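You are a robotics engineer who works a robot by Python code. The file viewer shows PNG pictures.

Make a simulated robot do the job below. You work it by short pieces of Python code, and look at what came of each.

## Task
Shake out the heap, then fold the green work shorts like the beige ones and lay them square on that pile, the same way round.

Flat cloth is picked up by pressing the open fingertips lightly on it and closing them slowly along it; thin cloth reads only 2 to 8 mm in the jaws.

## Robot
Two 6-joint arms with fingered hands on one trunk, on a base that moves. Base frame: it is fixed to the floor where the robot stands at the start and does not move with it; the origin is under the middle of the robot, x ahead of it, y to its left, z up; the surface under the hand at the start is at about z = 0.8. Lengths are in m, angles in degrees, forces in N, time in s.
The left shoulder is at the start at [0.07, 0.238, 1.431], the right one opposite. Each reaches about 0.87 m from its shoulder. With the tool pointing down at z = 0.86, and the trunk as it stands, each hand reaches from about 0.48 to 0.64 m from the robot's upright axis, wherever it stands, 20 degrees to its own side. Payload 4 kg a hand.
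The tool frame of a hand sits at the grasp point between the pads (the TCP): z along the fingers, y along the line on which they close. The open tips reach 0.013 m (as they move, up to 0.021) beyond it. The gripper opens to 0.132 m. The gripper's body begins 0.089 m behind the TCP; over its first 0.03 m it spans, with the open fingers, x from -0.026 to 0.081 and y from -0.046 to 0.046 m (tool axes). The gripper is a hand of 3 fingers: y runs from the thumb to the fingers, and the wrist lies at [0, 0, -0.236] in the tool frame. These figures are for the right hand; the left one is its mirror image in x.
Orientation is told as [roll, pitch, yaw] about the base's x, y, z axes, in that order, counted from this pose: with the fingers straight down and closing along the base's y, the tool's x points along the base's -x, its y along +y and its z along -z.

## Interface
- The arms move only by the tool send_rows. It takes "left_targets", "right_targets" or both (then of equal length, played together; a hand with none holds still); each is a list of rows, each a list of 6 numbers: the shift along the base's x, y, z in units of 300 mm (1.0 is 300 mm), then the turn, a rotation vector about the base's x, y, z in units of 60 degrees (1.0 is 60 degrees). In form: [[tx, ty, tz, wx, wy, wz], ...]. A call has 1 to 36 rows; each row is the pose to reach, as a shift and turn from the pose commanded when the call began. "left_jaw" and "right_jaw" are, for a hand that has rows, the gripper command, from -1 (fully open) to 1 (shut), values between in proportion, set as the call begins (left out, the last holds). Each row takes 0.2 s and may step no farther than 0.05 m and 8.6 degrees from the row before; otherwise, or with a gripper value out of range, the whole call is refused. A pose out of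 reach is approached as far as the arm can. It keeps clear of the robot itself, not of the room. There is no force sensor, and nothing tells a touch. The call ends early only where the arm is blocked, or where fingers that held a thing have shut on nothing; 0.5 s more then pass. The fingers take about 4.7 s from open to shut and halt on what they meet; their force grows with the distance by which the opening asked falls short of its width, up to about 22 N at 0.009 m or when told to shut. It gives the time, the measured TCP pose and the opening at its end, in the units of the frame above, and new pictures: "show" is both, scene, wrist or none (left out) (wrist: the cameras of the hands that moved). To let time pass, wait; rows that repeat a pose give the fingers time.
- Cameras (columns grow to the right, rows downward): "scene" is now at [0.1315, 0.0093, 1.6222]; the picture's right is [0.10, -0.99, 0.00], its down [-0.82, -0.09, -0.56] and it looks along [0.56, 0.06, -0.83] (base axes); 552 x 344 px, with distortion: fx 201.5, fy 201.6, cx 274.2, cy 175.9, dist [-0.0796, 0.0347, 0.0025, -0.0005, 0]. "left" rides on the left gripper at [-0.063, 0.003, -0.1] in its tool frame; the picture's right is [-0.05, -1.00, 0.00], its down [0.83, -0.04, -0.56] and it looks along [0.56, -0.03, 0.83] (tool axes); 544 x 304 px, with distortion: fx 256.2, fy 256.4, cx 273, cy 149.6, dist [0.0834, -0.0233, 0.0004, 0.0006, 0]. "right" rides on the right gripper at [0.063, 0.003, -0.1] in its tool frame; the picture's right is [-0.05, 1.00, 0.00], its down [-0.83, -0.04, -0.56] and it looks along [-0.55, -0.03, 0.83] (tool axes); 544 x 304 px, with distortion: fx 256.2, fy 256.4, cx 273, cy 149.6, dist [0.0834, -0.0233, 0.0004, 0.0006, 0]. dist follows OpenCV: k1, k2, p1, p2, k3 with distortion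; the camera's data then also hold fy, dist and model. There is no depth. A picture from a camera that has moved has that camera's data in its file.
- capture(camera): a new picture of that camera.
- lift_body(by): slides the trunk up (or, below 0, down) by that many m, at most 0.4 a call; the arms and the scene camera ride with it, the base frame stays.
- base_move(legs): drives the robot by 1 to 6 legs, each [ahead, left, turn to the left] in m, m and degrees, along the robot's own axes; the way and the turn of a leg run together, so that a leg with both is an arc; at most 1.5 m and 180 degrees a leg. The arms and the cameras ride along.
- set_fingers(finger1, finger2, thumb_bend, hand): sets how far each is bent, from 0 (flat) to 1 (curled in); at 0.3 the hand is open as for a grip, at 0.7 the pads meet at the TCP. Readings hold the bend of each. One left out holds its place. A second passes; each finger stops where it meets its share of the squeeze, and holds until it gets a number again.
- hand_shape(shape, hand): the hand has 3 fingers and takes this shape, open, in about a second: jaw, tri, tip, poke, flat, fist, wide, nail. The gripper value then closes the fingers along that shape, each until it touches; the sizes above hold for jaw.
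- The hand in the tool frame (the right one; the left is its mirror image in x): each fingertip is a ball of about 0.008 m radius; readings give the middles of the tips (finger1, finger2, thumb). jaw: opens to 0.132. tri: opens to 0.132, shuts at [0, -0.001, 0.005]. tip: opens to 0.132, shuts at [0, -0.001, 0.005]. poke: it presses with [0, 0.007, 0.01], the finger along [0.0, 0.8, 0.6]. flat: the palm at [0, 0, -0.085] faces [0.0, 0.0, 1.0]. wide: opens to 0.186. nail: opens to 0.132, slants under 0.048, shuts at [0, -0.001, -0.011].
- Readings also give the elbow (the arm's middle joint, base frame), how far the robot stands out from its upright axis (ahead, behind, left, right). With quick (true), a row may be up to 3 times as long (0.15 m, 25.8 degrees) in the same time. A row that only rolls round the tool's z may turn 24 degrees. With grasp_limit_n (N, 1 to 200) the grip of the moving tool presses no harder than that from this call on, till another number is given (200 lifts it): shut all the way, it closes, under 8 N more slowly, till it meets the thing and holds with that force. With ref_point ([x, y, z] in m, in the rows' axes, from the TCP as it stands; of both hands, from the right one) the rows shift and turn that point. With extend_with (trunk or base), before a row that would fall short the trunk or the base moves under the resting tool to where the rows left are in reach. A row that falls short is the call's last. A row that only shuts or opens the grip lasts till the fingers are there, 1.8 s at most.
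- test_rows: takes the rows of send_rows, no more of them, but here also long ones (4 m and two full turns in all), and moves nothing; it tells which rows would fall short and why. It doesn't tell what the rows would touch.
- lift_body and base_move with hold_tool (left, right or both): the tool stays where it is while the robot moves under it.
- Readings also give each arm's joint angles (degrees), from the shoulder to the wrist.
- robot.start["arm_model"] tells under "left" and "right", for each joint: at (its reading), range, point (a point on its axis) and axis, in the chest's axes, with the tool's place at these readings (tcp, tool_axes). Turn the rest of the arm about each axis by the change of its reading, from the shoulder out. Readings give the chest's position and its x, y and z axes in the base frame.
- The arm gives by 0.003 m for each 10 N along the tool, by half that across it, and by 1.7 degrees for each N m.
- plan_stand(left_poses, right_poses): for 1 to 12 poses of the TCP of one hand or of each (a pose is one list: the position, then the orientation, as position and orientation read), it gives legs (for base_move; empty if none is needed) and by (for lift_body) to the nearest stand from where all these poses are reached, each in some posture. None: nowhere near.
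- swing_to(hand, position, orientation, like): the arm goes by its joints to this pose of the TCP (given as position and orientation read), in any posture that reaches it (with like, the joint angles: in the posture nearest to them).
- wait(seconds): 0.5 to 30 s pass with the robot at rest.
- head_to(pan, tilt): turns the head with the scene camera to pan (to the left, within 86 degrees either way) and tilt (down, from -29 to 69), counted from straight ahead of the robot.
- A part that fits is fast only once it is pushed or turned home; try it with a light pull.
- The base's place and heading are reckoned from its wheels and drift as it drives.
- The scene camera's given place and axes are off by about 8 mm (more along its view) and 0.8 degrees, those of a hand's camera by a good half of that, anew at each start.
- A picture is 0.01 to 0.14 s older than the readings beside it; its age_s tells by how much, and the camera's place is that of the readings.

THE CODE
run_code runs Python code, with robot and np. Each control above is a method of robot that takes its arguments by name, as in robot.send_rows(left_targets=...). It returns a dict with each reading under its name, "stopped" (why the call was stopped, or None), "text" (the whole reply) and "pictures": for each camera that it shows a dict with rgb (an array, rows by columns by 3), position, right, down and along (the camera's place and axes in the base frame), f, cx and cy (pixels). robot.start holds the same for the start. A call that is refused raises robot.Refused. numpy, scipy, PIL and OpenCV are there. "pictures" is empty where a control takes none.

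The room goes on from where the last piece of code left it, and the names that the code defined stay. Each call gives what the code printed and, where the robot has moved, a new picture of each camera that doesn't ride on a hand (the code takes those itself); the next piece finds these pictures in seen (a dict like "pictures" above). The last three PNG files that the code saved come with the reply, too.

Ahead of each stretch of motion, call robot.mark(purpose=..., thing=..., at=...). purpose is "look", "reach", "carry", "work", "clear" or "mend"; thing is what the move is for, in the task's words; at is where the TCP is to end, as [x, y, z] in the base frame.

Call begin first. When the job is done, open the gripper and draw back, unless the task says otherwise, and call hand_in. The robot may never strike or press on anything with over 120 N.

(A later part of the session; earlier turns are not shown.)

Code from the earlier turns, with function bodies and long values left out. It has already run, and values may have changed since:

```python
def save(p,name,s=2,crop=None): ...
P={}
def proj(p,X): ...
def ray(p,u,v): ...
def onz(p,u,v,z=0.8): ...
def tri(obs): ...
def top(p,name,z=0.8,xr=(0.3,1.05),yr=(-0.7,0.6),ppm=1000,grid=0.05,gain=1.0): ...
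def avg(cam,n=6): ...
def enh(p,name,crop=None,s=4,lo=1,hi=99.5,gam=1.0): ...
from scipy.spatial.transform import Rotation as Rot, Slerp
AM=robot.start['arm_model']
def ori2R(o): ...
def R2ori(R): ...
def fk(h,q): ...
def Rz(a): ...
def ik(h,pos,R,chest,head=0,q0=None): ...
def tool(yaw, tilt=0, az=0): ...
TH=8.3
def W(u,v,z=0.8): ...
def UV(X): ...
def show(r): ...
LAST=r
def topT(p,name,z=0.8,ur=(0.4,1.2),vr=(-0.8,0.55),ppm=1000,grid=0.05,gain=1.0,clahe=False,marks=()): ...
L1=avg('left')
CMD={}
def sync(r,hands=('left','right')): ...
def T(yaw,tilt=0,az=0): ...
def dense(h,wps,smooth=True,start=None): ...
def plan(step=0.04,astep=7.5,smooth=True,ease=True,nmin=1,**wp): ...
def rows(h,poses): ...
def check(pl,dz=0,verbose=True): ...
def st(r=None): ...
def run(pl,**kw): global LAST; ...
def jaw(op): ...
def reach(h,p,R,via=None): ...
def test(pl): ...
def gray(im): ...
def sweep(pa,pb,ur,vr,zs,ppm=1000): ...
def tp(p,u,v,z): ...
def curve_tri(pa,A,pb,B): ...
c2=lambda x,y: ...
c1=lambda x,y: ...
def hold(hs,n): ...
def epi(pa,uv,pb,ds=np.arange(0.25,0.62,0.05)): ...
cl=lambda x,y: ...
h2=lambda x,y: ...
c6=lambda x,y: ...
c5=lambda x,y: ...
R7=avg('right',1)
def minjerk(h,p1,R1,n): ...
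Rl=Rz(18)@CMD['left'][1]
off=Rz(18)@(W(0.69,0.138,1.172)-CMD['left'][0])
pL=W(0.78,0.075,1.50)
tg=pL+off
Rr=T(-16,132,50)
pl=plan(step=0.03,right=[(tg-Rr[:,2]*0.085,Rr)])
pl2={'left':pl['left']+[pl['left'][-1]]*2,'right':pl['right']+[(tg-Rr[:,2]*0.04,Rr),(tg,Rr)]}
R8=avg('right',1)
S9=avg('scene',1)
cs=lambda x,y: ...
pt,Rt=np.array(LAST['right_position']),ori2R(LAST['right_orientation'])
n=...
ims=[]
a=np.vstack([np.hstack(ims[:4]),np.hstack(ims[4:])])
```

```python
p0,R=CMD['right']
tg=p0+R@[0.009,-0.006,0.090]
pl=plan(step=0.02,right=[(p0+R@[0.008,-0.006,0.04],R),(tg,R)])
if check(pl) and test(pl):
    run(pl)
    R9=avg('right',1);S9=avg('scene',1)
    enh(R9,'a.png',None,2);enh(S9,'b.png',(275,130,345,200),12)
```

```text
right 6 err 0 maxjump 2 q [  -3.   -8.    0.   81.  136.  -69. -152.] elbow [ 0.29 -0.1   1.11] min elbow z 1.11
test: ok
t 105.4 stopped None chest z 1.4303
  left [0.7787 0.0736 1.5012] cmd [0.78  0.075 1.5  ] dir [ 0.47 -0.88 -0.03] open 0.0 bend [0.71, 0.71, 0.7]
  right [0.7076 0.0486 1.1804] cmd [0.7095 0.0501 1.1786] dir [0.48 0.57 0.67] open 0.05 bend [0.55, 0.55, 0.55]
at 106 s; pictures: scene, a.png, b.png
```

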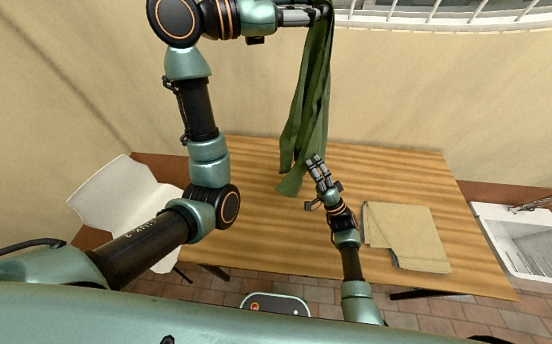

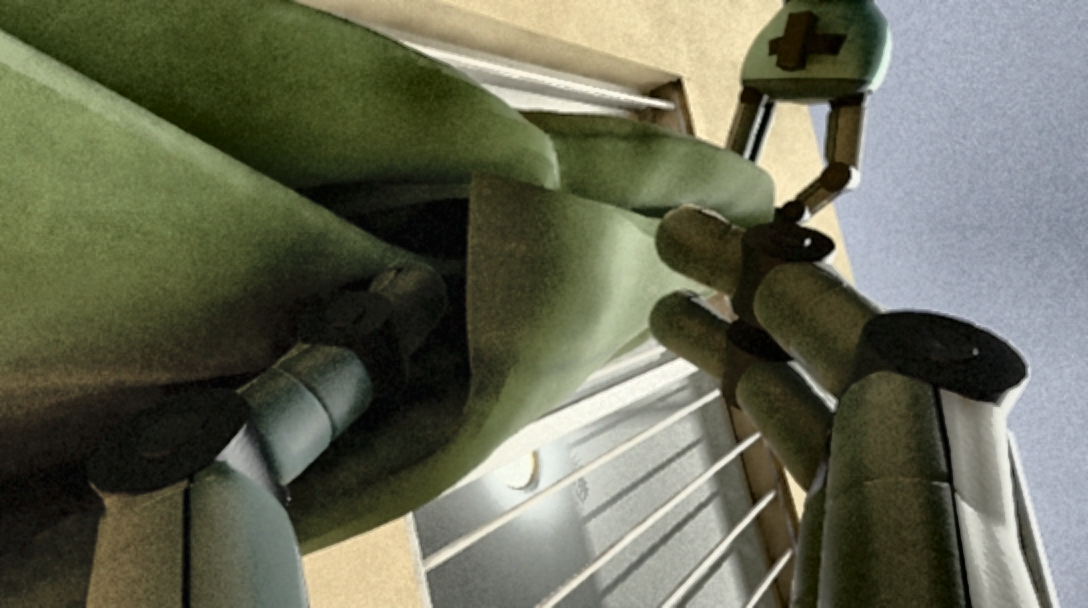

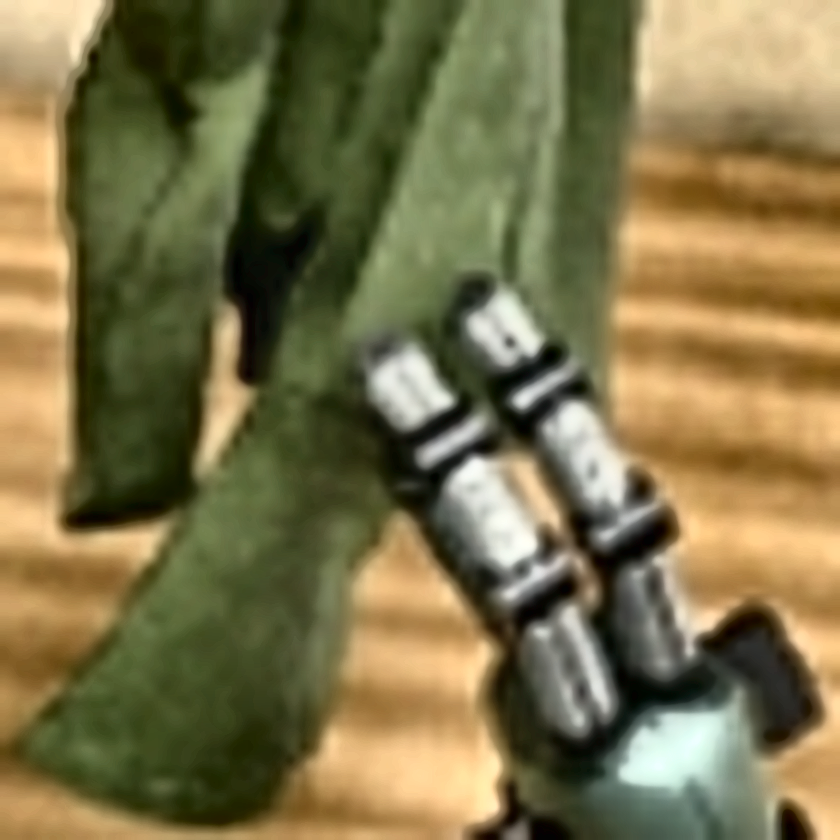

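```python
pt,Rt=np.array(LAST['right_position']),ori2R(LAST['right_orientation'])
for n,a,b in [('corner',h2(512,77),h2(472,172)),('seam end',h2(500,215),h2(468,410))]:
    X,e=tri([(R8,*a),(R9,*b)]);print(n,UV(X).round(3),'tool',(Rt.T@(X-pt)).round(3),e)
p0,R=CMD['right']
pl={'right':[(p0+R@[0,-0.002,0.004],R)]*3}
run(pl,right_jaw=1)
R10=avg('right',1);enh(R10,'a.png',None,2);print(LAST['right_fingertips'])
```

```text
corner [0.714 0.074 1.177] tool [ 0.018 -0.012  0.015] [array([-7.4, -4. ]), array([11.7,  5.7])]
seam end [0.724 0.023 1.165] tool [-0.024 -0.016 -0.017] [array([-4.9, -0.9]), array([7.7, 1. ])]
t 111.4 stopped None chest z 1.4303
  left [0.7784 0.0734 1.5013] cmd [0.78  0.075 1.5  ] dir [ 0.47 -0.88 -0.03] open 0.0 bend [0.71, 0.71, 0.7]
  right [0.7105 0.0514 1.1812] cmd [0.7128 0.0528 1.1799] dir [0.48 0.57 0.67] open 0.0279 bend [0.62, 0.61, 0.61]
[[0.012, 0.0217, 0.006], [-0.0113, 0.0221, 0.006], [-0.0002, -0.0231, 0.0041]]
at 112 s; pictures: scene, a.png
```

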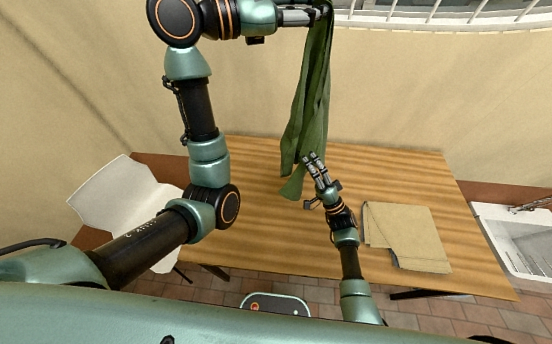

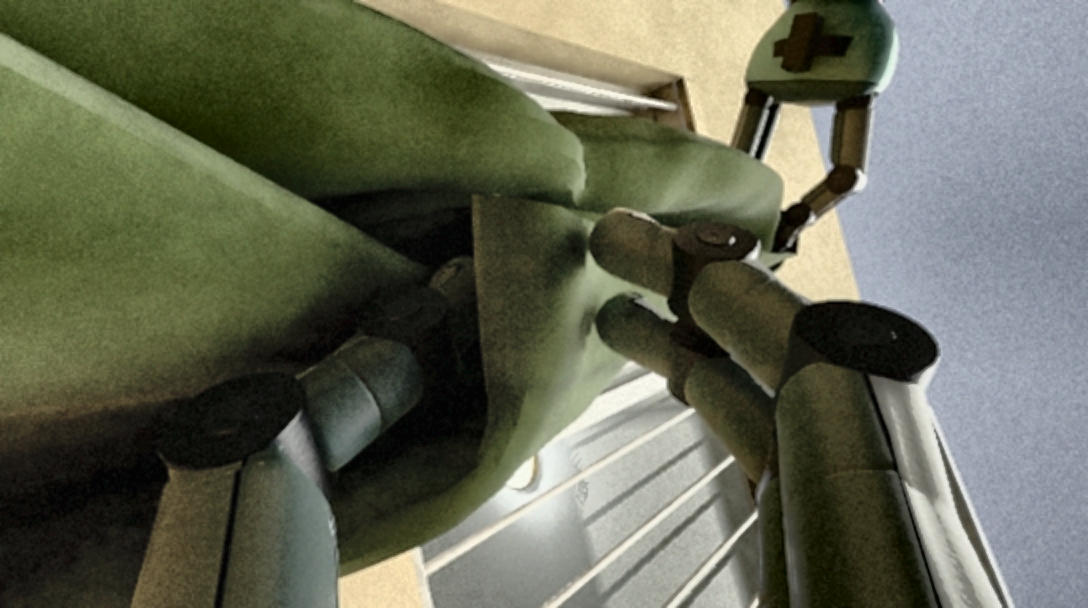

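```python
R10=avg('right',1);enh(R10,'a.png',(150,50,400,280),4)
S9=avg('scene',1);enh(S9,'b.png',(275,130,345,200),12)
```

```text
at 115 s; pictures: a.png, b.png
```

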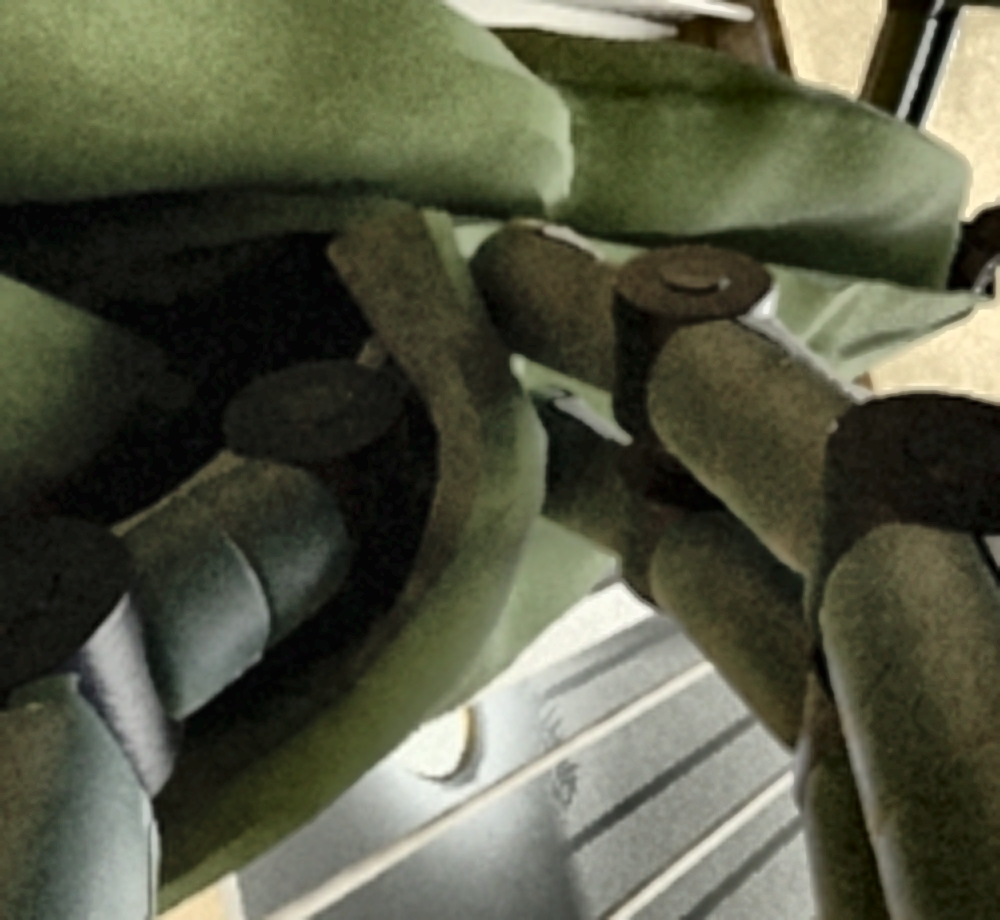

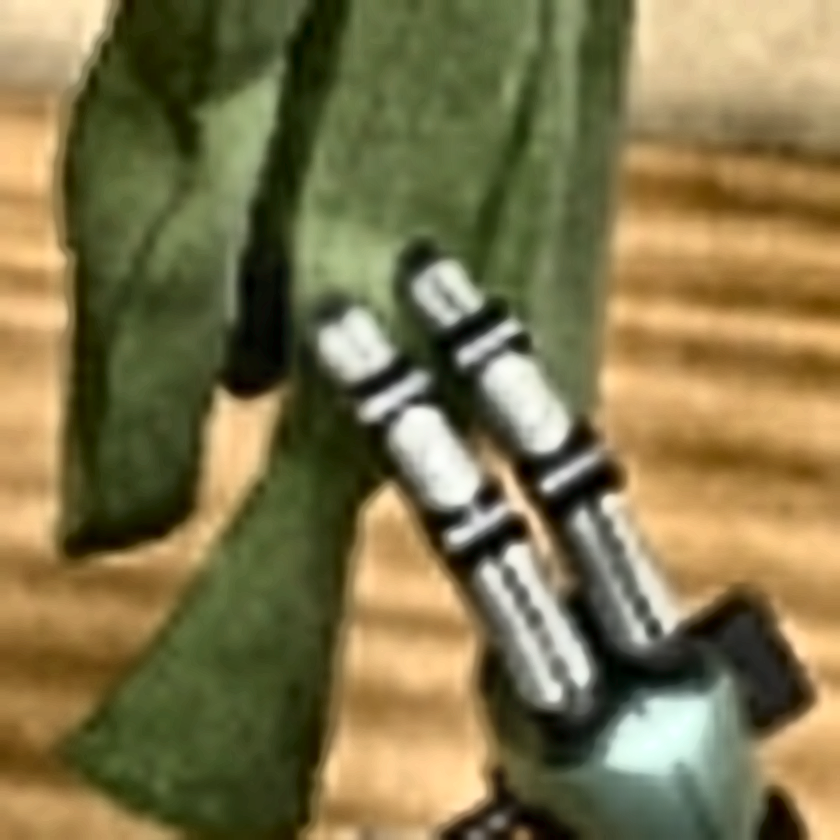

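```python
X,e=tri([(P['left'],319.5,108.5),(P['scene'],254.5,307.5)]);print('button',X.round(3),e)
zb=X[2]
for q in [(627,316),(742,316),(640,172),(580,350),(822,215)]: print(q,onz(P['left'],q[0]/2,q[1]/2,zb).round(3))
print('locker base',[UV(onz(P['left'],q[0]/2,q[1]/2,0)).round(3) for q in [(378,388),(320,530),(292,590)]],[UV(onz(L1,q[0]/2,q[1]/2,0)).round(3) for q in [(398,420),(345,555),(330,600)]])
print('locker corner',UV(tri([(R7,*h2(205,330)),(L1,*h2(380,290))])[0]), [UV(R7['position']+ray(R7,*h2(150,150))*s).round(2) for s in (0.7,0.8,0.9,1.0,1.1)])
print([UV(L1['position']+ray(L1,*h2(368,222))*s).round(2) for s in (0.4,0.5,0.6,0.7,0.8,1.0)])
pl=plan(step=0.03,astep=6.5,left=[(W(0.80,0.20,1.47),T(-80,87,-70)),(W(0.82,0.30,1.40),T(-90,85,-75))],right=[(W(0.72,0.0,1.245),T(-55,115,62)),(W(0.82,-0.03,1.40),T(-90,85,80))])
print([round(float(np.linalg.norm(a[0]-b[0])),3) for a,b in zip(pl['left'],pl['right'])])
check(pl);test(pl)
```

```text
button [0.132 0.117 0.248] [array([-2.1,  1.2]), array([ 1.3, -0.8])]
(627, 316) [-0.081  0.101  0.248]
(742, 316) [-0.069 -0.129  0.248]
(640, 172) [0.219 0.121 0.248]
(580, 350) [-0.174  0.189  0.248]
(822, 215) [ 0.154 -0.209  0.248]
locker base [array([-0.432,  0.797,  0.   ]), array([-1.072,  1.175,  0.   ]), array([-1.434,  1.403,  0.   ])] [array([-0.47 ,  0.777,  0.   ]), array([-1.186,  1.034,  0.   ]), array([-1.499,  1.136,  0.   ])]
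locker corner [0.43976846 0.47836923 0.86060843] [array([0.35, 0.46, 1.12]), array([0.31, 0.55, 1.11]), array([0.27, 0.64, 1.11]), array([0.23, 0.73, 1.1 ]), array([0.19, 0.82, 1.09])]
[array([0.56, 0.52, 0.75]), array([0.51, 0.55, 0.67]), array([0.47, 0.58, 0.58]), array([0.43, 0.61, 0.5 ]), array([0.39, 0.64, 0.41]), array([0.3 , 0.7 , 0.24])]
[0.327, 0.326, 0.324, 0.322, 0.32, 0.318, 0.316, 0.314, 0.313, 0.312, 0.31, 0.309, 0.307, 0.305, 0.304, 0.305, 0.307, 0.311, 0.317, 0.325, 0.33]
left 21 err 0 maxjump 4 q [ 44.  28.   0.  82. 105. -85.  23.] elbow [0.49 0.49 1.25] min elbow z 1.23
right 21 err 0 maxjump 11 q [ 46.  19.   0.  83.  98. -87.  30.] elbow [ 0.52 -0.24  1.24] min elbow z 1.11
test: ok
at 115 s; pictures: scene
```

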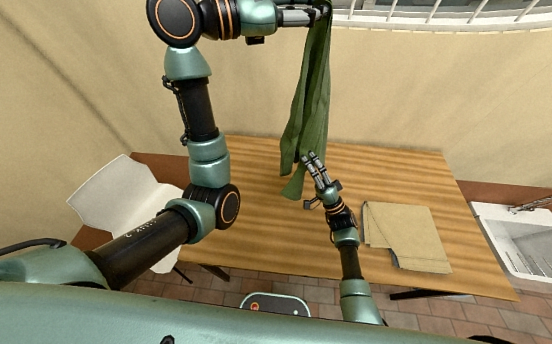

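```python
robot.mark(purpose='work',thing='spread the green work shorts by the waist to shake them out',at=list(W(0.82,0.30,1.40)))
run(pl)
S10=avg('scene',1);enh(S10,'a.png',(160,10,400,230),5)
```

```text
t 120.0 stopped None chest z 1.4303
  left [0.8187 0.2984 1.402 ] cmd [0.82 0.3  1.4 ] dir [ 0.26 -0.96 -0.08] open 0.0 bend [0.71, 0.71, 0.7]
  right [ 0.8179 -0.0313  1.4017] cmd [ 0.82 -0.03  1.4 ] dir [ 0.18  0.98 -0.09] open 0.0 bend [0.71, 0.71, 0.7]
at 121 s; pictures: scene, a.png
```

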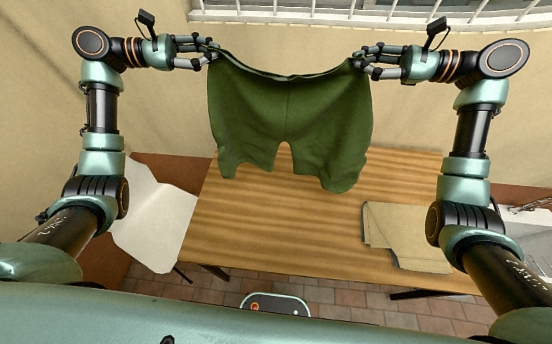

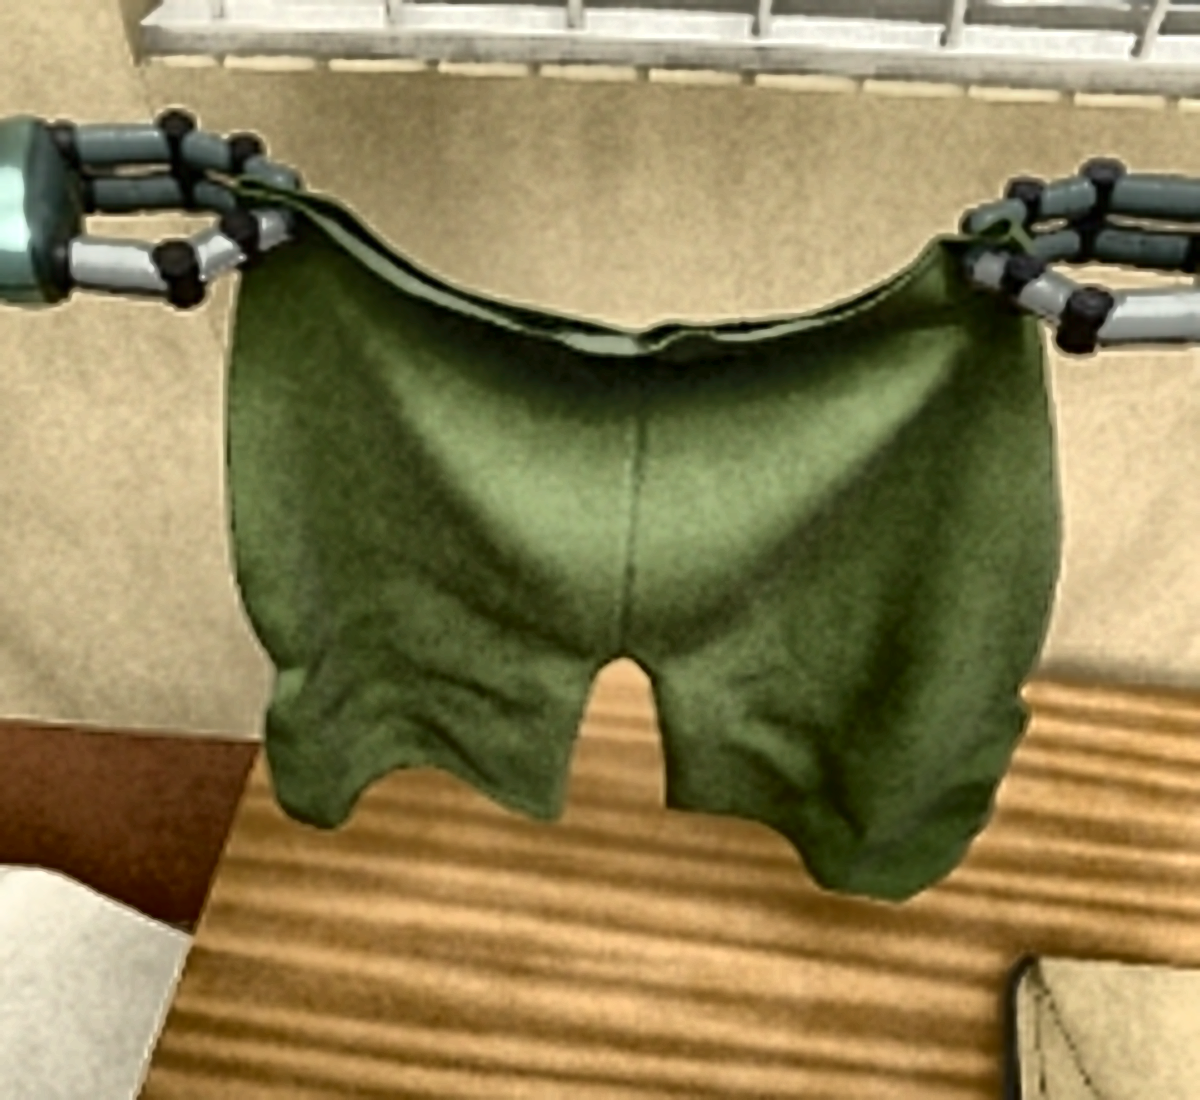

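```python
RL,RR=CMD['left'][1],CMD['right'][1]
c=0.135;hw=0.172
def both(seq,RL,RR,hw=0.172,c=0.135):
    return {'left':[(W(u,c+hw,z),RL) for u,z in seq],'right':[(W(u,c-hw,z),RR) for u,z in seq]}
seq=[(0.82,1.41)]+[(0.845,1.50),(0.845,1.50),(0.79,1.385),(0.79,1.385)]*3+[(0.82,1.41)]
pl=both(seq,RL,RR)
if check(pl) and test(pl):
    robot.mark(purpose='work',thing='shake out the green work shorts',at=list(W(0.82,c+hw,1.41)))
    run(pl,quick=True)
    S10=avg('scene',1);enh(S10,'a.png',(160,10,400,230),5)
    enh(avg('left',1),'b.png',None,2);enh(avg('right',1),'c.png',None,2)
```

```text
left 14 err 0 maxjump 24 q [ 46.  29.   0.  81. 106. -86.  24.] elbow [0.5  0.49 1.26] min elbow z 1.24
right 14 err 0 maxjump 23 q [ 47.  20.   0.  83.  99. -88.  31.] elbow [ 0.52 -0.25  1.25] min elbow z 1.22
test: ok
t 129.6 stopped None chest z 1.4303
  left [0.8196 0.3059 1.4106] cmd [0.82  0.307 1.41 ] dir [ 0.26 -0.96 -0.09] open 0.0 bend [0.71, 0.71, 0.7]
  right [ 0.8194 -0.0389  1.4109] cmd [ 0.82  -0.037  1.41 ] dir [ 0.18  0.98 -0.09] open 0.0 bend [0.71, 0.71, 0.7]
at 132 s; pictures: scene, a.png, b.png, c.png
```

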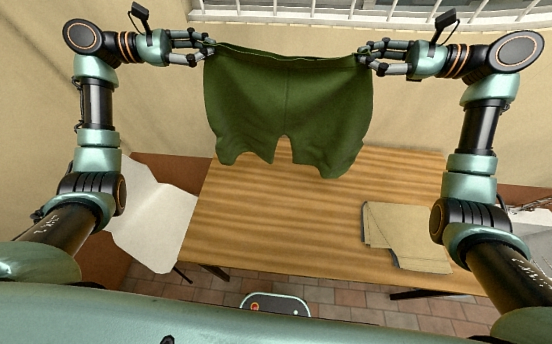

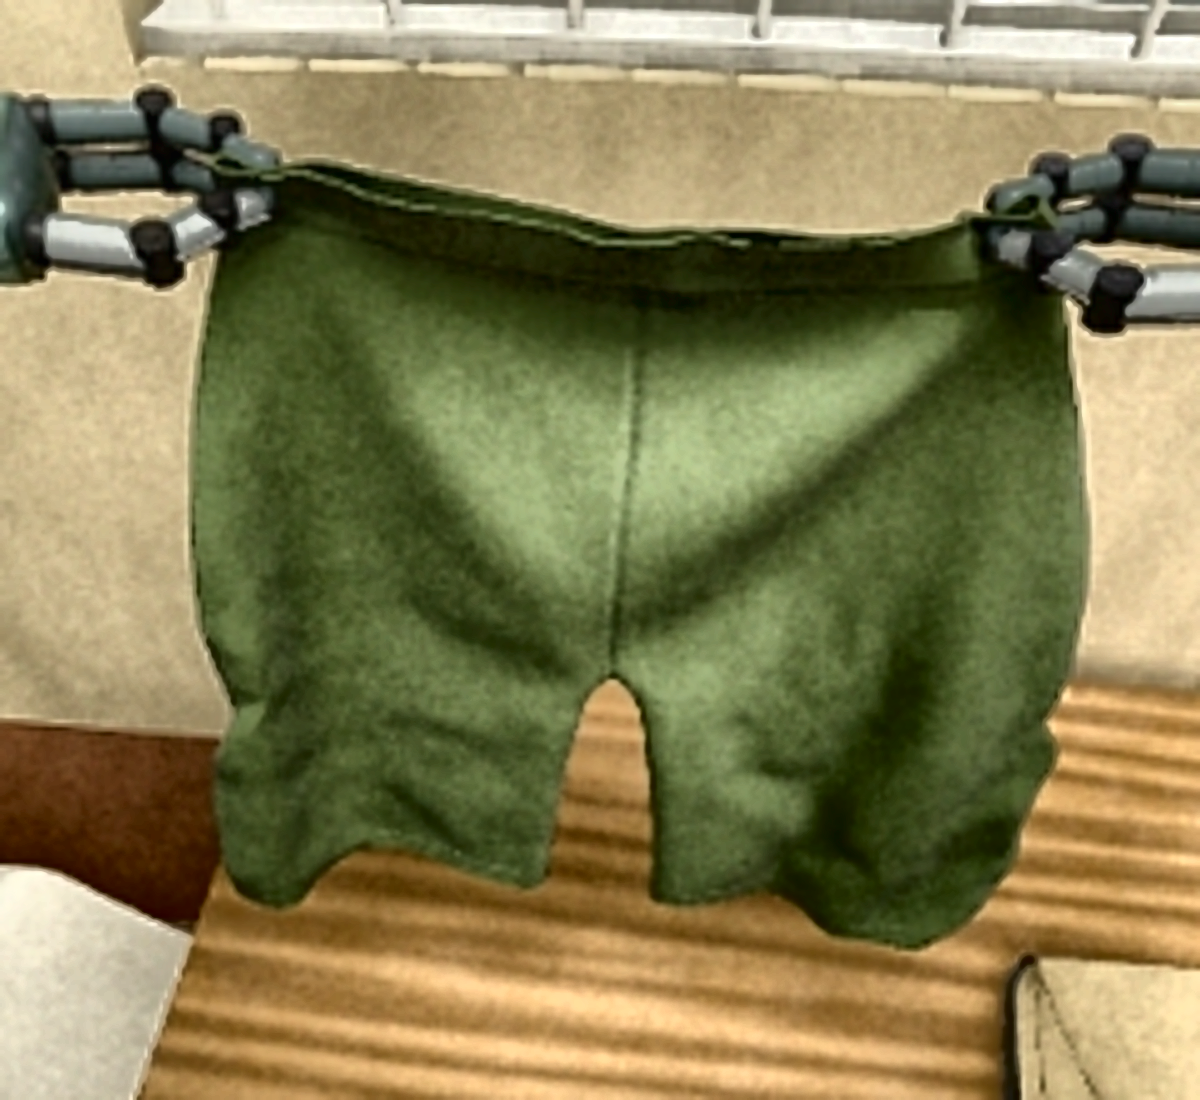

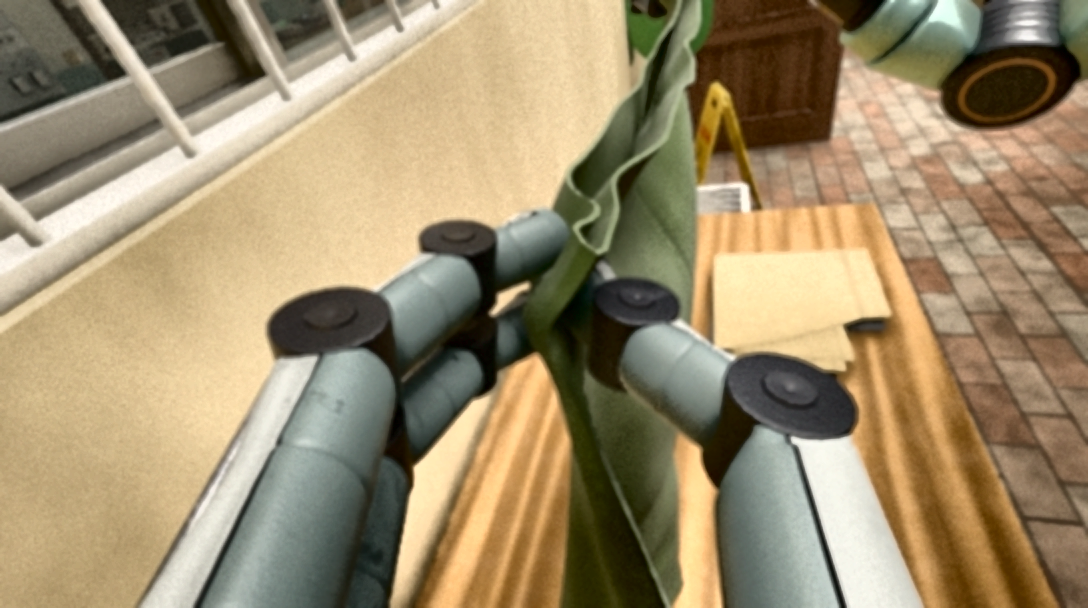

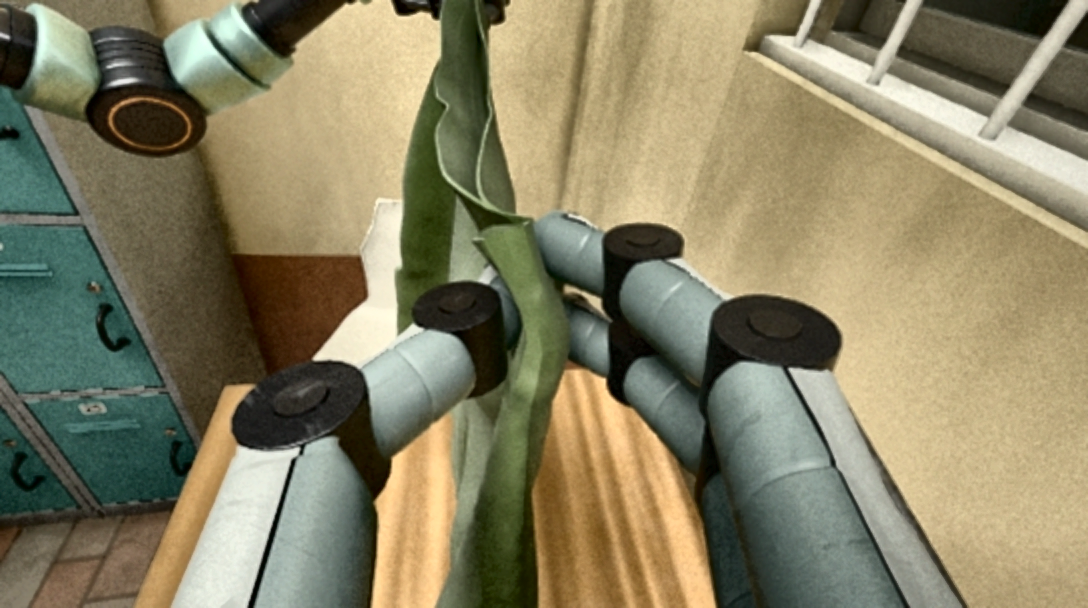

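```python
robot.mark(purpose='carry',thing='lay the green work shorts flat on the table',at=list(W(0.515,c+hw,0.845)))
LAST=robot.base_move(legs=[[0.10,0.015,0]]); show(LAST); sync(LAST); st()
print(UV(LAST['chest position']))
def mir(yaw,tilt,az): return T(-180-yaw,tilt,-az)
way=[(1.035,1.345,(-110,80,55)),(1.0,1.25,(-98,76,58)),(0.84,1.09,(-62,66,68)),(0.68,0.945,(-28,57,80)),(0.565,0.86,(-6,51,88)),(0.515,0.845,(0,50,90))]
pl=plan(step=0.046,astep=8,right=[(W(u,c-hw,z),T(*o)) for u,z,o in way],left=[(W(u,c+hw,z),mir(*o)) for u,z,o in way])
check(pl);test(pl)
for p,R in pl['right']: print(UV(p).round(3),(Rz(-TH)@R[:,0]).round(2),(Rz(-TH)@R[:,2]).round(2))
```

```text
stopped None; time 133.9; left_position [0.8663, 0.4541, 1.4097]; left_orientation [71.2, -74.4, -138.6]; left_opening 0.0; right_position [0.9164, 0.1129, 1.4098]; right_orientation [63.0, 79.1, -28.4]; right_opening 0.0; robot x, y, heading [0.291, 0.1609, 8.7]; chest position [0.2965, 0.1617, 1.4302]; 
t 133.9 stopped None chest z 1.4302
  left [0.9228 0.3243 1.4097] cmd [0.9228 0.3243 1.4097] dir [ 0.26 -0.96 -0.09] open 0.0 bend [0.71, 0.71, 0.7]
  right [ 0.9231 -0.0206  1.4098] cmd [ 0.9231 -0.0206  1.4098] dir [ 0.18  0.98 -0.09] open 0.0 bend [0.71, 0.71, 0.7]
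[0.31673679 0.11720471 1.4302    ]
right 21 err 0 maxjump 10 q [ -33.   19.    0.   98.   71.  -71. -109.] elbow [ 0.24 -0.22  1.16] min elbow z 1.14
left 21 err 0 maxjump 9 q [ -33.   24.    0.   95.   77.  -71. -111.] elbow [0.25 0.49 1.17] min elbow z 1.15
test: ok
[ 0.945 -0.024  1.404] [-0.15  0.13  0.98] [ 0.22  0.97 -0.1 ]
[ 0.987 -0.03   1.388] [-0.15  0.18  0.97] [ 0.33  0.93 -0.12]
[ 1.022 -0.035  1.368] [-0.13  0.24  0.96] [ 0.45  0.88 -0.15]
[ 1.035 -0.037  1.344] [-0.12  0.29  0.95] [ 0.56  0.81 -0.17]
[ 1.024 -0.037  1.3  ] [-0.17  0.35  0.92] [ 0.54  0.82 -0.21]
[ 1.004 -0.037  1.259] [-0.22  0.39  0.89] [ 0.52  0.82 -0.24]
[ 0.982 -0.037  1.224] [-0.3   0.44  0.84] [ 0.48  0.84 -0.27]
[ 0.951 -0.037  1.191] [-0.39  0.48  0.79] [ 0.44  0.85 -0.3 ]
[ 0.918 -0.037  1.16 ] [-0.46  0.5   0.73] [ 0.41  0.85 -0.33]
[ 0.884 -0.037  1.13 ] [-0.52  0.52  0.67] [ 0.38  0.85 -0.36]
[ 0.85  -0.037  1.1  ] [-0.59  0.53  0.61] [ 0.35  0.85 -0.4 ]
[ 0.817 -0.037  1.068] [-0.66  0.51  0.54] [ 0.31  0.85 -0.42]
[ 0.784 -0.037  1.037] [-0.73  0.48  0.48] [ 0.27  0.85 -0.45]
[ 0.751 -0.037  1.006] [-0.79  0.45  0.42] [ 0.23  0.85 -0.47]
[ 0.717 -0.037  0.976] [-0.85  0.4   0.34] [ 0.19  0.84 -0.51]
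[ 0.682 -0.037  0.947] [-0.9   0.34  0.26] [ 0.15  0.83 -0.54]
[ 0.647 -0.037  0.918] [-0.94  0.27  0.21] [ 0.11  0.82 -0.56]
[ 0.611 -0.037  0.89 ] [-0.97  0.2   0.15] [ 0.08  0.81 -0.59]
[ 0.575 -0.037  0.865] [-0.99  0.11  0.08] [ 0.04  0.79 -0.62]
[ 0.536 -0.037  0.85 ] [-1.    0.04  0.03] [ 0.01  0.77 -0.64]
[ 0.515 -0.037  0.845] [-1.  0. -0.] [ 0.    0.77 -0.64]
at 135 s; pictures: scene
```

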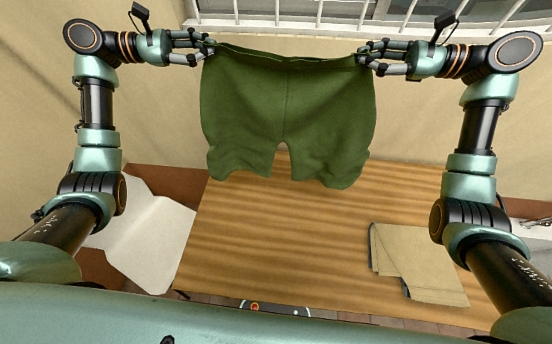

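```python
run(pl)
S11=avg('scene',3);topT(S11,'a.png',ur=(0.4,1.2),vr=(-0.35,0.55),ppm=1300)
enh(avg('left',1),'b.png',None,2);enh(avg('right',1),'c.png',None,2)
```

```text
t 143.6 stopped None chest z 1.4303
  left [0.5097 0.3053 0.8469] cmd [0.515 0.307 0.845] dir [-0.   -0.77 -0.64] open 0.0 bend [0.71, 0.71, 0.7]
  right [ 0.5102 -0.0369  0.8462] cmd [ 0.515 -0.037  0.845] dir [ 0.    0.76 -0.65] open 0.0 bend [0.71, 0.71, 0.7]
at 144 s; pictures: scene, a.png, b.png, c.png
```

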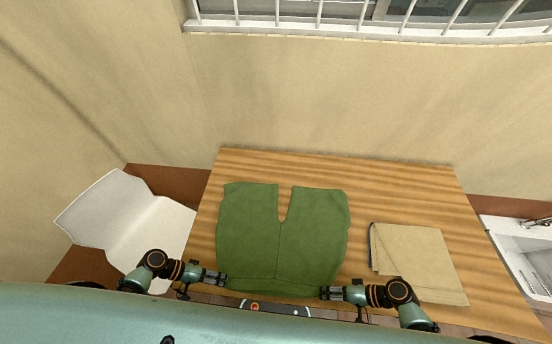

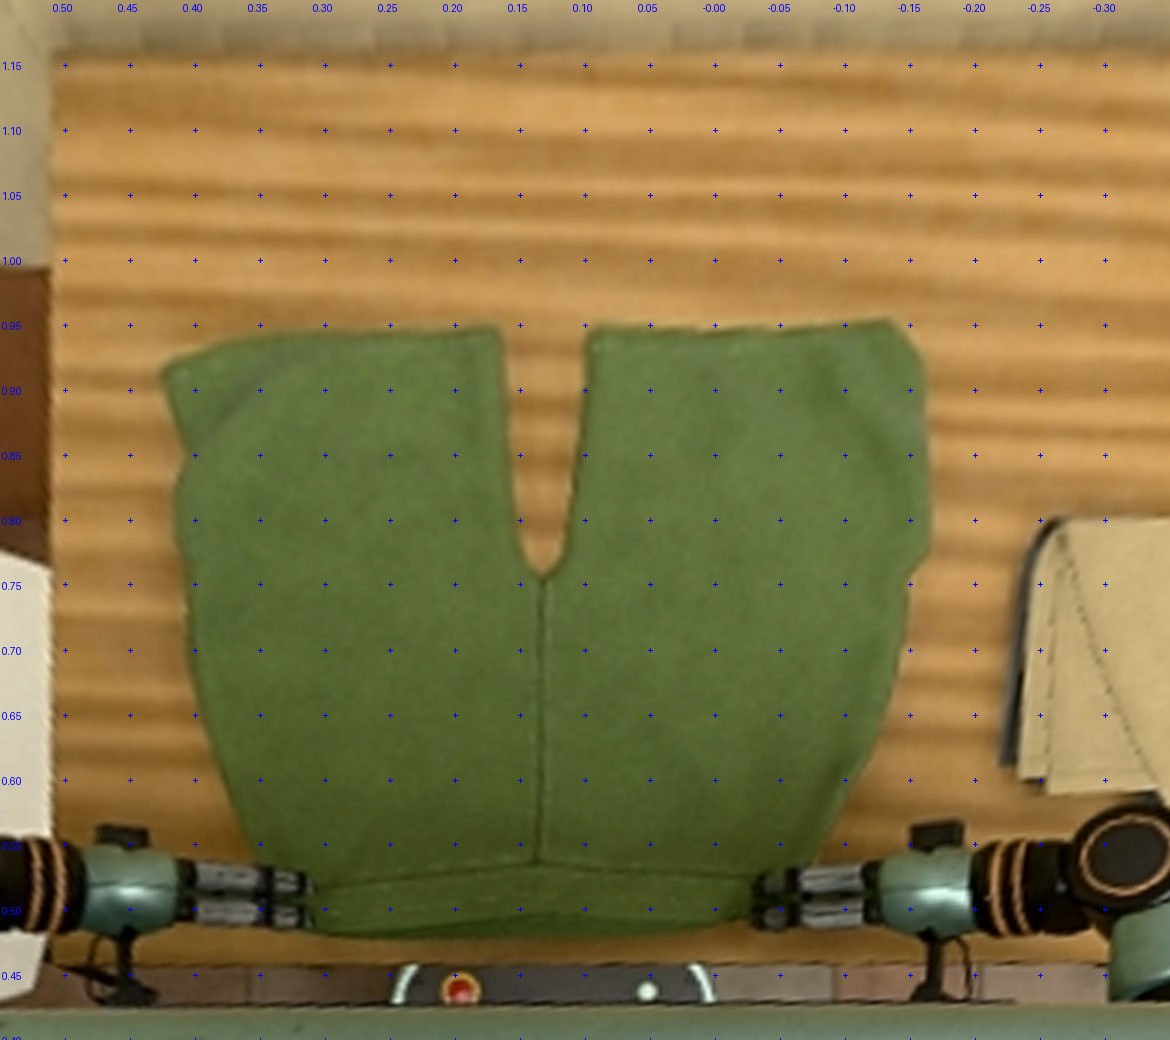

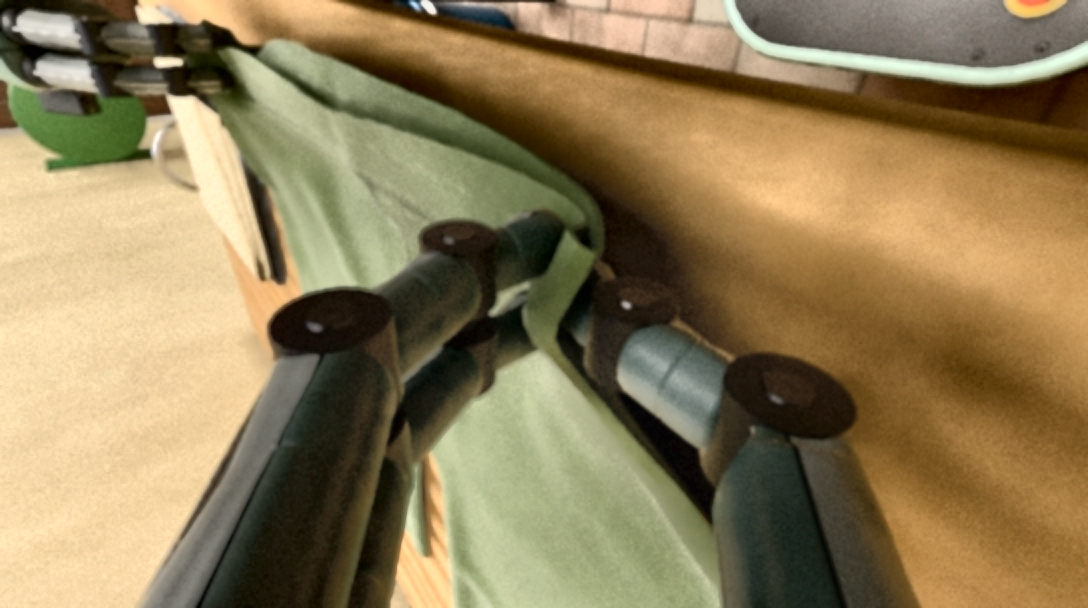

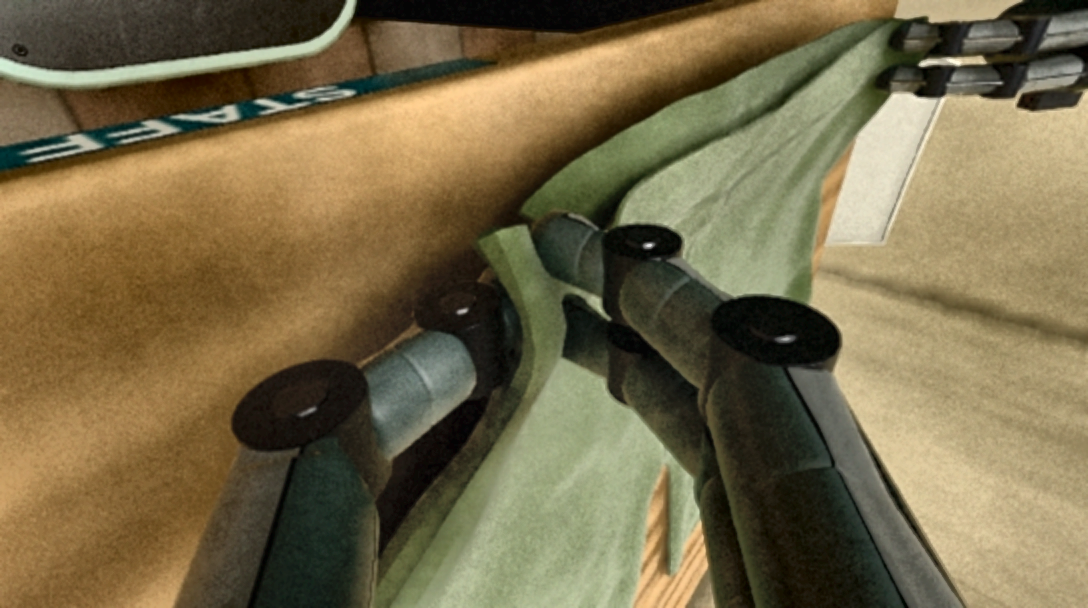

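```python
def ikT(h,uvz,R,bu,bv,hd,cz,q0=None):
    ch=W(bu,bv,cz)
    if q0 is None: q0=[10,10,0,90,0,-80,0]
    q,e,pts=ik(h,W(*uvz),R,ch,TH+hd,q0)
    lim=-8 if q[0]<30 else -8-(min(q[0],50)-30)*0.4
    m=min(q[1]-lim,q[3]-18,138-q[3],112-abs(q[5]))
    return q,e,UV(pts[3]),m
import itertools,time
t0=time.time();res=[]
for bu,bv,hd,cz in itertools.product([0.26,0.33],[-0.35,-0.28,-0.2],[15,25,35],[1.30,1.36]):
    a=ikT('right',(0.925,-0.15,0.815),T(0,20,0),bu,bv,hd,cz,[30,5,0,50,0,-60,-70])
    b=ikT('left',(0.515,-0.045,0.815),T(-180,0,0),bu,bv,hd,cz,[-20,10,0,110,0,-90,-80])
    if a[1]<1 and b[1]<1: res.append((min(a[3],b[3]),bu,bv,hd,cz,a[0].round(),b[0].round()))
for r in sorted(res,key=lambda r:-r[0])[:12]: print(r)
res=[]
for bu,bv,hd,cz in itertools.product([0.26,0.33],[-0.05,0.03,0.1],[15,25,35,45],[1.24,1.30,1.36]):
    a=ikT('right',(0.91,0.41,0.835),T(10,40,50),bu,bv,hd,cz,[30,5,0,50,0,-60,-70])
    b=ikT('left',(0.515,0.315,0.835),T(-180,15,-90),bu,bv,hd,cz,[-20,10,0,110,0,-90,-80])
    if a[1]<1 and b[1]<1: res.append((min(a[3],b[3]),bu,bv,hd,cz,a[0].round(),b[0].round()))
print()
for r in sorted(res,key=lambda r:-r[0])[:12]: print(r)
print(time.time()-t0)
```

```text
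(np.float64(-10.604493143934455), 0.26, -0.35, 25, 1.3, array([ 50., -16.,   0.,  27., -25., -64., -46.]), array([  -9.,  -19.,    0.,  115.,  -19., -105., -123.]))
(np.float64(-10.63840206915513), 0.33, -0.35, 25, 1.36, array([ 35., -20.,   0.,  41., -32., -63., -44.]), array([ -21.,  -11.,    0.,  116.,  -10.,  -94., -120.]))
(np.float64(-14.57157994809384), 0.33, -0.35, 25, 1.3, array([ 31., -23.,   0.,  57., -32., -74., -51.]), array([ -20.,  -14.,    0.,  126.,  -14., -105., -123.]))
(np.float64(-14.593276116413186), 0.33, -0.35, 35, 1.36, array([ 25., -12.,   0.,  60., -25., -71., -46.]), array([ -16.,  -23.,    0.,  110.,  -22.,  -92., -132.]))

(np.float64(-3.70799218839851), 0.33, -0.05, 45, 1.36, array([ 48., -13.,   0.,  17., -22., -26., -32.]), array([   3.,  -12.,    0.,   94.,   -1., -108., -133.]))
(np.float64(-8.58882043625555), 0.33, 0.03, 35, 1.36, array([ 33., -18.,   0.,  40., -14., -36., -52.]), array([ -12.,  -14.,    0.,  110.,   -2., -107., -127.]))
(np.float64(-14.169238917270878), 0.33, 0.1, 25, 1.36, array([ 28., -22.,   0.,  47., -10., -38., -65.]), array([ -24.,  -19.,    0.,  119.,   -5., -102., -123.]))
(np.float64(-14.705146239679141), 0.26, 0.03, 35, 1.3, array([ 44., -13.,   0.,  36.,  -6., -41., -56.]), array([  -0.,  -23.,    0.,  107.,  -11., -115., -127.]))
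3.3557586669921875
at 144 s; pictures: none, as the robot has not moved
```

```python
def wristq(h,uvz,R,bu,bv,hd,cz):
    # fast analytic-ish: solve only for the wrist point
    m=AM[h];C=Rz(TH+hd);w=C.T@(W(*uvz)-R[:,2]*0.236-W(bu,bv,cz))
    return w
t0=time.time()
def search(ptsR,oriR,ptsL,oriL,bus,bvs,hds,czs,n=10):
    res=[]
    for bu,bv,hd,cz in itertools.product(bus,bvs,hds,czs):
        wr=wristq('right',ptsR,oriR,bu,bv,hd,cz);wl=wristq('left',ptsL,oriL,bu,bv,hd,cz)
        if wr[1]>-0.08 or wl[1]<0.16 or np.linalg.norm(wr-[.066,-.238,0])>0.635 or np.linalg.norm(wl-[.066,.238,0])>0.635: continue
        a=ikT('right',ptsR,oriR,bu,bv,hd,cz,[30,5,0,50,0,-60,-50]); 
        if a[1]>1: continue
        b=ikT('left',ptsL,oriL,bu,bv,hd,cz,[-20,10,0,110,0,-90,-100])
        if b[1]<1: res.append((round(float(min(a[3],b[3])),1),bu,round(float(bv),2),hd,cz,a[0].round(),b[0].round()))
    for r in sorted(res,key=lambda r:-r[0])[:n]: print(r)
    print()
search((0.925,-0.15,0.815),T(0,20,30),(0.515,-0.045,0.815),T(-180,20,0),[0.28,0.33,0.38],np.arange(-0.55,-0.2,0.04),[20,25,30,35,40,45],[1.28,1.32,1.36,1.40])
search((0.91,0.41,0.835),T(10,45,75),(0.515,0.315,0.835),T(-180,25,-30),[0.28,0.33,0.38],np.arange(-0.2,0.2,0.04),[25,30,35,40,45,50],[1.24,1.28,1.32,1.36,1.40])
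print(time.time()-t0)
```

```text
(5.7, 0.28, -0.47, 40, 1.32, array([ 47.,  -8.,   0.,  32., -12., -60., -41.]), array([  -4.,   -2.,    0.,  106.,   11.,  -87., -130.]))
(5.1, 0.28, -0.47, 40, 1.28, array([ 44.,  -8.,   0.,  45., -12., -70., -43.]), array([  -2.,   -3.,    0.,  112.,   10.,  -94., -128.]))
(4.5, 0.28, -0.51, 45, 1.28, array([ 47.,  -6.,   0.,  39., -11., -68., -39.]), array([   6.,   -3.,    0.,  102.,   11.,  -94., -133.]))
(4.4, 0.33, -0.51, 45, 1.36, array([ 43.,  -9.,   0.,  31., -16., -56., -33.]), array([  -2.,    3.,    0.,   97.,   17.,  -81., -135.]))
(4.2, 0.33, -0.47, 45, 1.4, array([ 36.,  -6.,   0.,  35., -14., -54., -36.]), array([  -7.,   -2.,    0.,   94.,   13.,  -74., -137.]))
(3.2, 0.33, -0.55, 45, 1.28, array([ 48., -12.,   0.,  37., -17., -67., -33.]), array([   5.,   10.,    0.,  103.,   24.,  -93., -130.]))
(3.1, 0.28, -0.39, 30, 1.36, array([ 47., -12.,   0.,  24., -13., -52., -47.]), array([ -19.,   -4.,    0.,  112.,    7.,  -76., -122.]))
(3.0, 0.28, -0.47, 35, 1.28, array([ 52., -13.,   0.,  29., -14., -63., -42.]), array([  -6.,    6.,    0.,  115.,   17.,  -92., -120.]))
(3.0, 0.28, -0.43, 35, 1.32, array([ 43., -10.,   0.,  38., -13., -62., -45.]), array([ -11.,   -3.,    0.,  113.,    9.,  -86., -125.]))
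(2.0, 0.33, -0.51, 45, 1.32, array([ 39., -10.,   0.,  46., -15., -67., -36.]), array([  -2.,    4.,    0.,  104.,   18.,  -87., -133.]))

(7.3, 0.33, -0.12, 50, 1.28, array([ 49.,  -6.,   0.,  30.,  19., -38., -58.]), array([   6.,   -0.,    0.,  105.,   25., -105., -132.]))
(4.6, 0.33, -0.12, 45, 1.24, array([ 54., -11.,   0.,  26.,  15., -40., -57.]), array([   4.,    9.,    0.,  114.,   35., -107., -121.]))
(4.3, 0.33, -0.08, 45, 1.28, array([ 43.,  -9.,   0.,  39.,  17., -43., -60.]), array([  -3.,    2.,    0.,  115.,   27., -103., -126.]))
(3.5, 0.33, -0.04, 45, 1.36, array([ 42.,  -6.,   0.,  26.,  30., -31., -73.]), array([ -10.,   -5.,    0.,  107.,   20.,  -91., -135.]))
(2.9, 0.38, -0.12, 50, 1.32, array([ 42., -10.,   0.,  34.,  13., -34., -54.]), array([  -1.,    8.,    0.,  105.,   33.,  -97., -133.]))
(2.9, 0.38, -0.04, 50, 1.4, array([ 29.,  -5.,   0.,  41.,  25., -31., -66.]), array([ -13.,   -3.,    0.,  102.,   22.,  -86., -142.]))
(2.8, 0.33, -0.04, 45, 1.32, array([ 36.,  -6.,   0.,  45.,  22., -42., -64.]), array([ -10.,   -5.,    0.,  114.,   19.,  -97., -132.]))
(2.6, 0.33, -0.04, 40, 1.32, array([ 44., -11.,   0.,  30.,  22., -37., -69.]), array([ -13.,    3.,    0.,  117.,   26.,  -94., -125.]))
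(2.6, 0.33, 0.0, 40, 1.36, array([ 37.,  -8.,   0.,  35.,  28., -36., -75.]), array([ -19.,   -5.,    0.,  114.,   19.,  -88., -132.]))
(2.6, 0.38, -0.16, 50, 1.24, array([ 48., -13.,   0.,  37.,   7., -43., -47.]), array([   8.,   15.,    0.,  109.,   42., -107., -125.]))

9.87224006652832
at 144 s; pictures: none, as the robot has not moved
```

```python
pl=plan(step=0.025,right=[(W(0.513,-0.09,0.85),T(0,50,90)),(W(0.53,-0.135,0.915),T(0,42,80))],left=[(W(0.513,0.36,0.85),mir(0,50,90)),(W(0.53,0.405,0.915),mir(0,42,80))])
if check(pl) and test(pl):
    robot.mark(purpose='clear',thing='waist of the green work shorts',at=list(W(0.53,0.405,0.915)))
    run(hold(['left','right'],1),left_jaw=jaw(0.03),right_jaw=jaw(0.03))
    run(pl)
    S12=avg('scene',6);topT(S12,'a.png',ur=(0.4,1.05),vr=(-0.3,0.52),ppm=1500,clahe=True)
    La=avg('left',2);Ra=avg('right',2);enh(La,'b.png',None,2);enh(Ra,'c.png',None,2)
```

```text
right 7 err 0 maxjump 7 q [ -46.   49.    0.  113.   87.  -49. -100.] elbow [ 0.25 -0.37  1.26] min elbow z 1.16
left 7 err 0 maxjump 7 q [ -47.   56.    0.  109.   98.  -47. -107.] elbow [0.26 0.62 1.29] min elbow z 1.17
test: ok
t 145.9 stopped None chest z 1.4303
  left [0.5117 0.3052 0.8467] cmd [0.515 0.307 0.845] dir [-0.   -0.77 -0.64] open 0.0309 bend [0.61, 0.61, 0.6]
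  right [ 0.5108 -0.0377  0.8463] cmd [ 0.515 -0.037  0.845] dir [-0.    0.76 -0.65] open 0.032 bend [0.61, 0.61, 0.6]
t 147.9 stopped None chest z 1.4303
  left [0.5267 0.4035 0.917 ] cmd [0.53  0.405 0.915] dir [ 0.12 -0.66 -0.74] open 0.0309 bend [0.61, 0.61, 0.6]
  right [ 0.5259 -0.1346  0.9163] cmd [ 0.53  -0.135  0.915] dir [ 0.12  0.66 -0.74] open 0.032 bend [0.61, 0.61, 0.6]
at 148 s; pictures: scene, a.png, b.png, c.png
```

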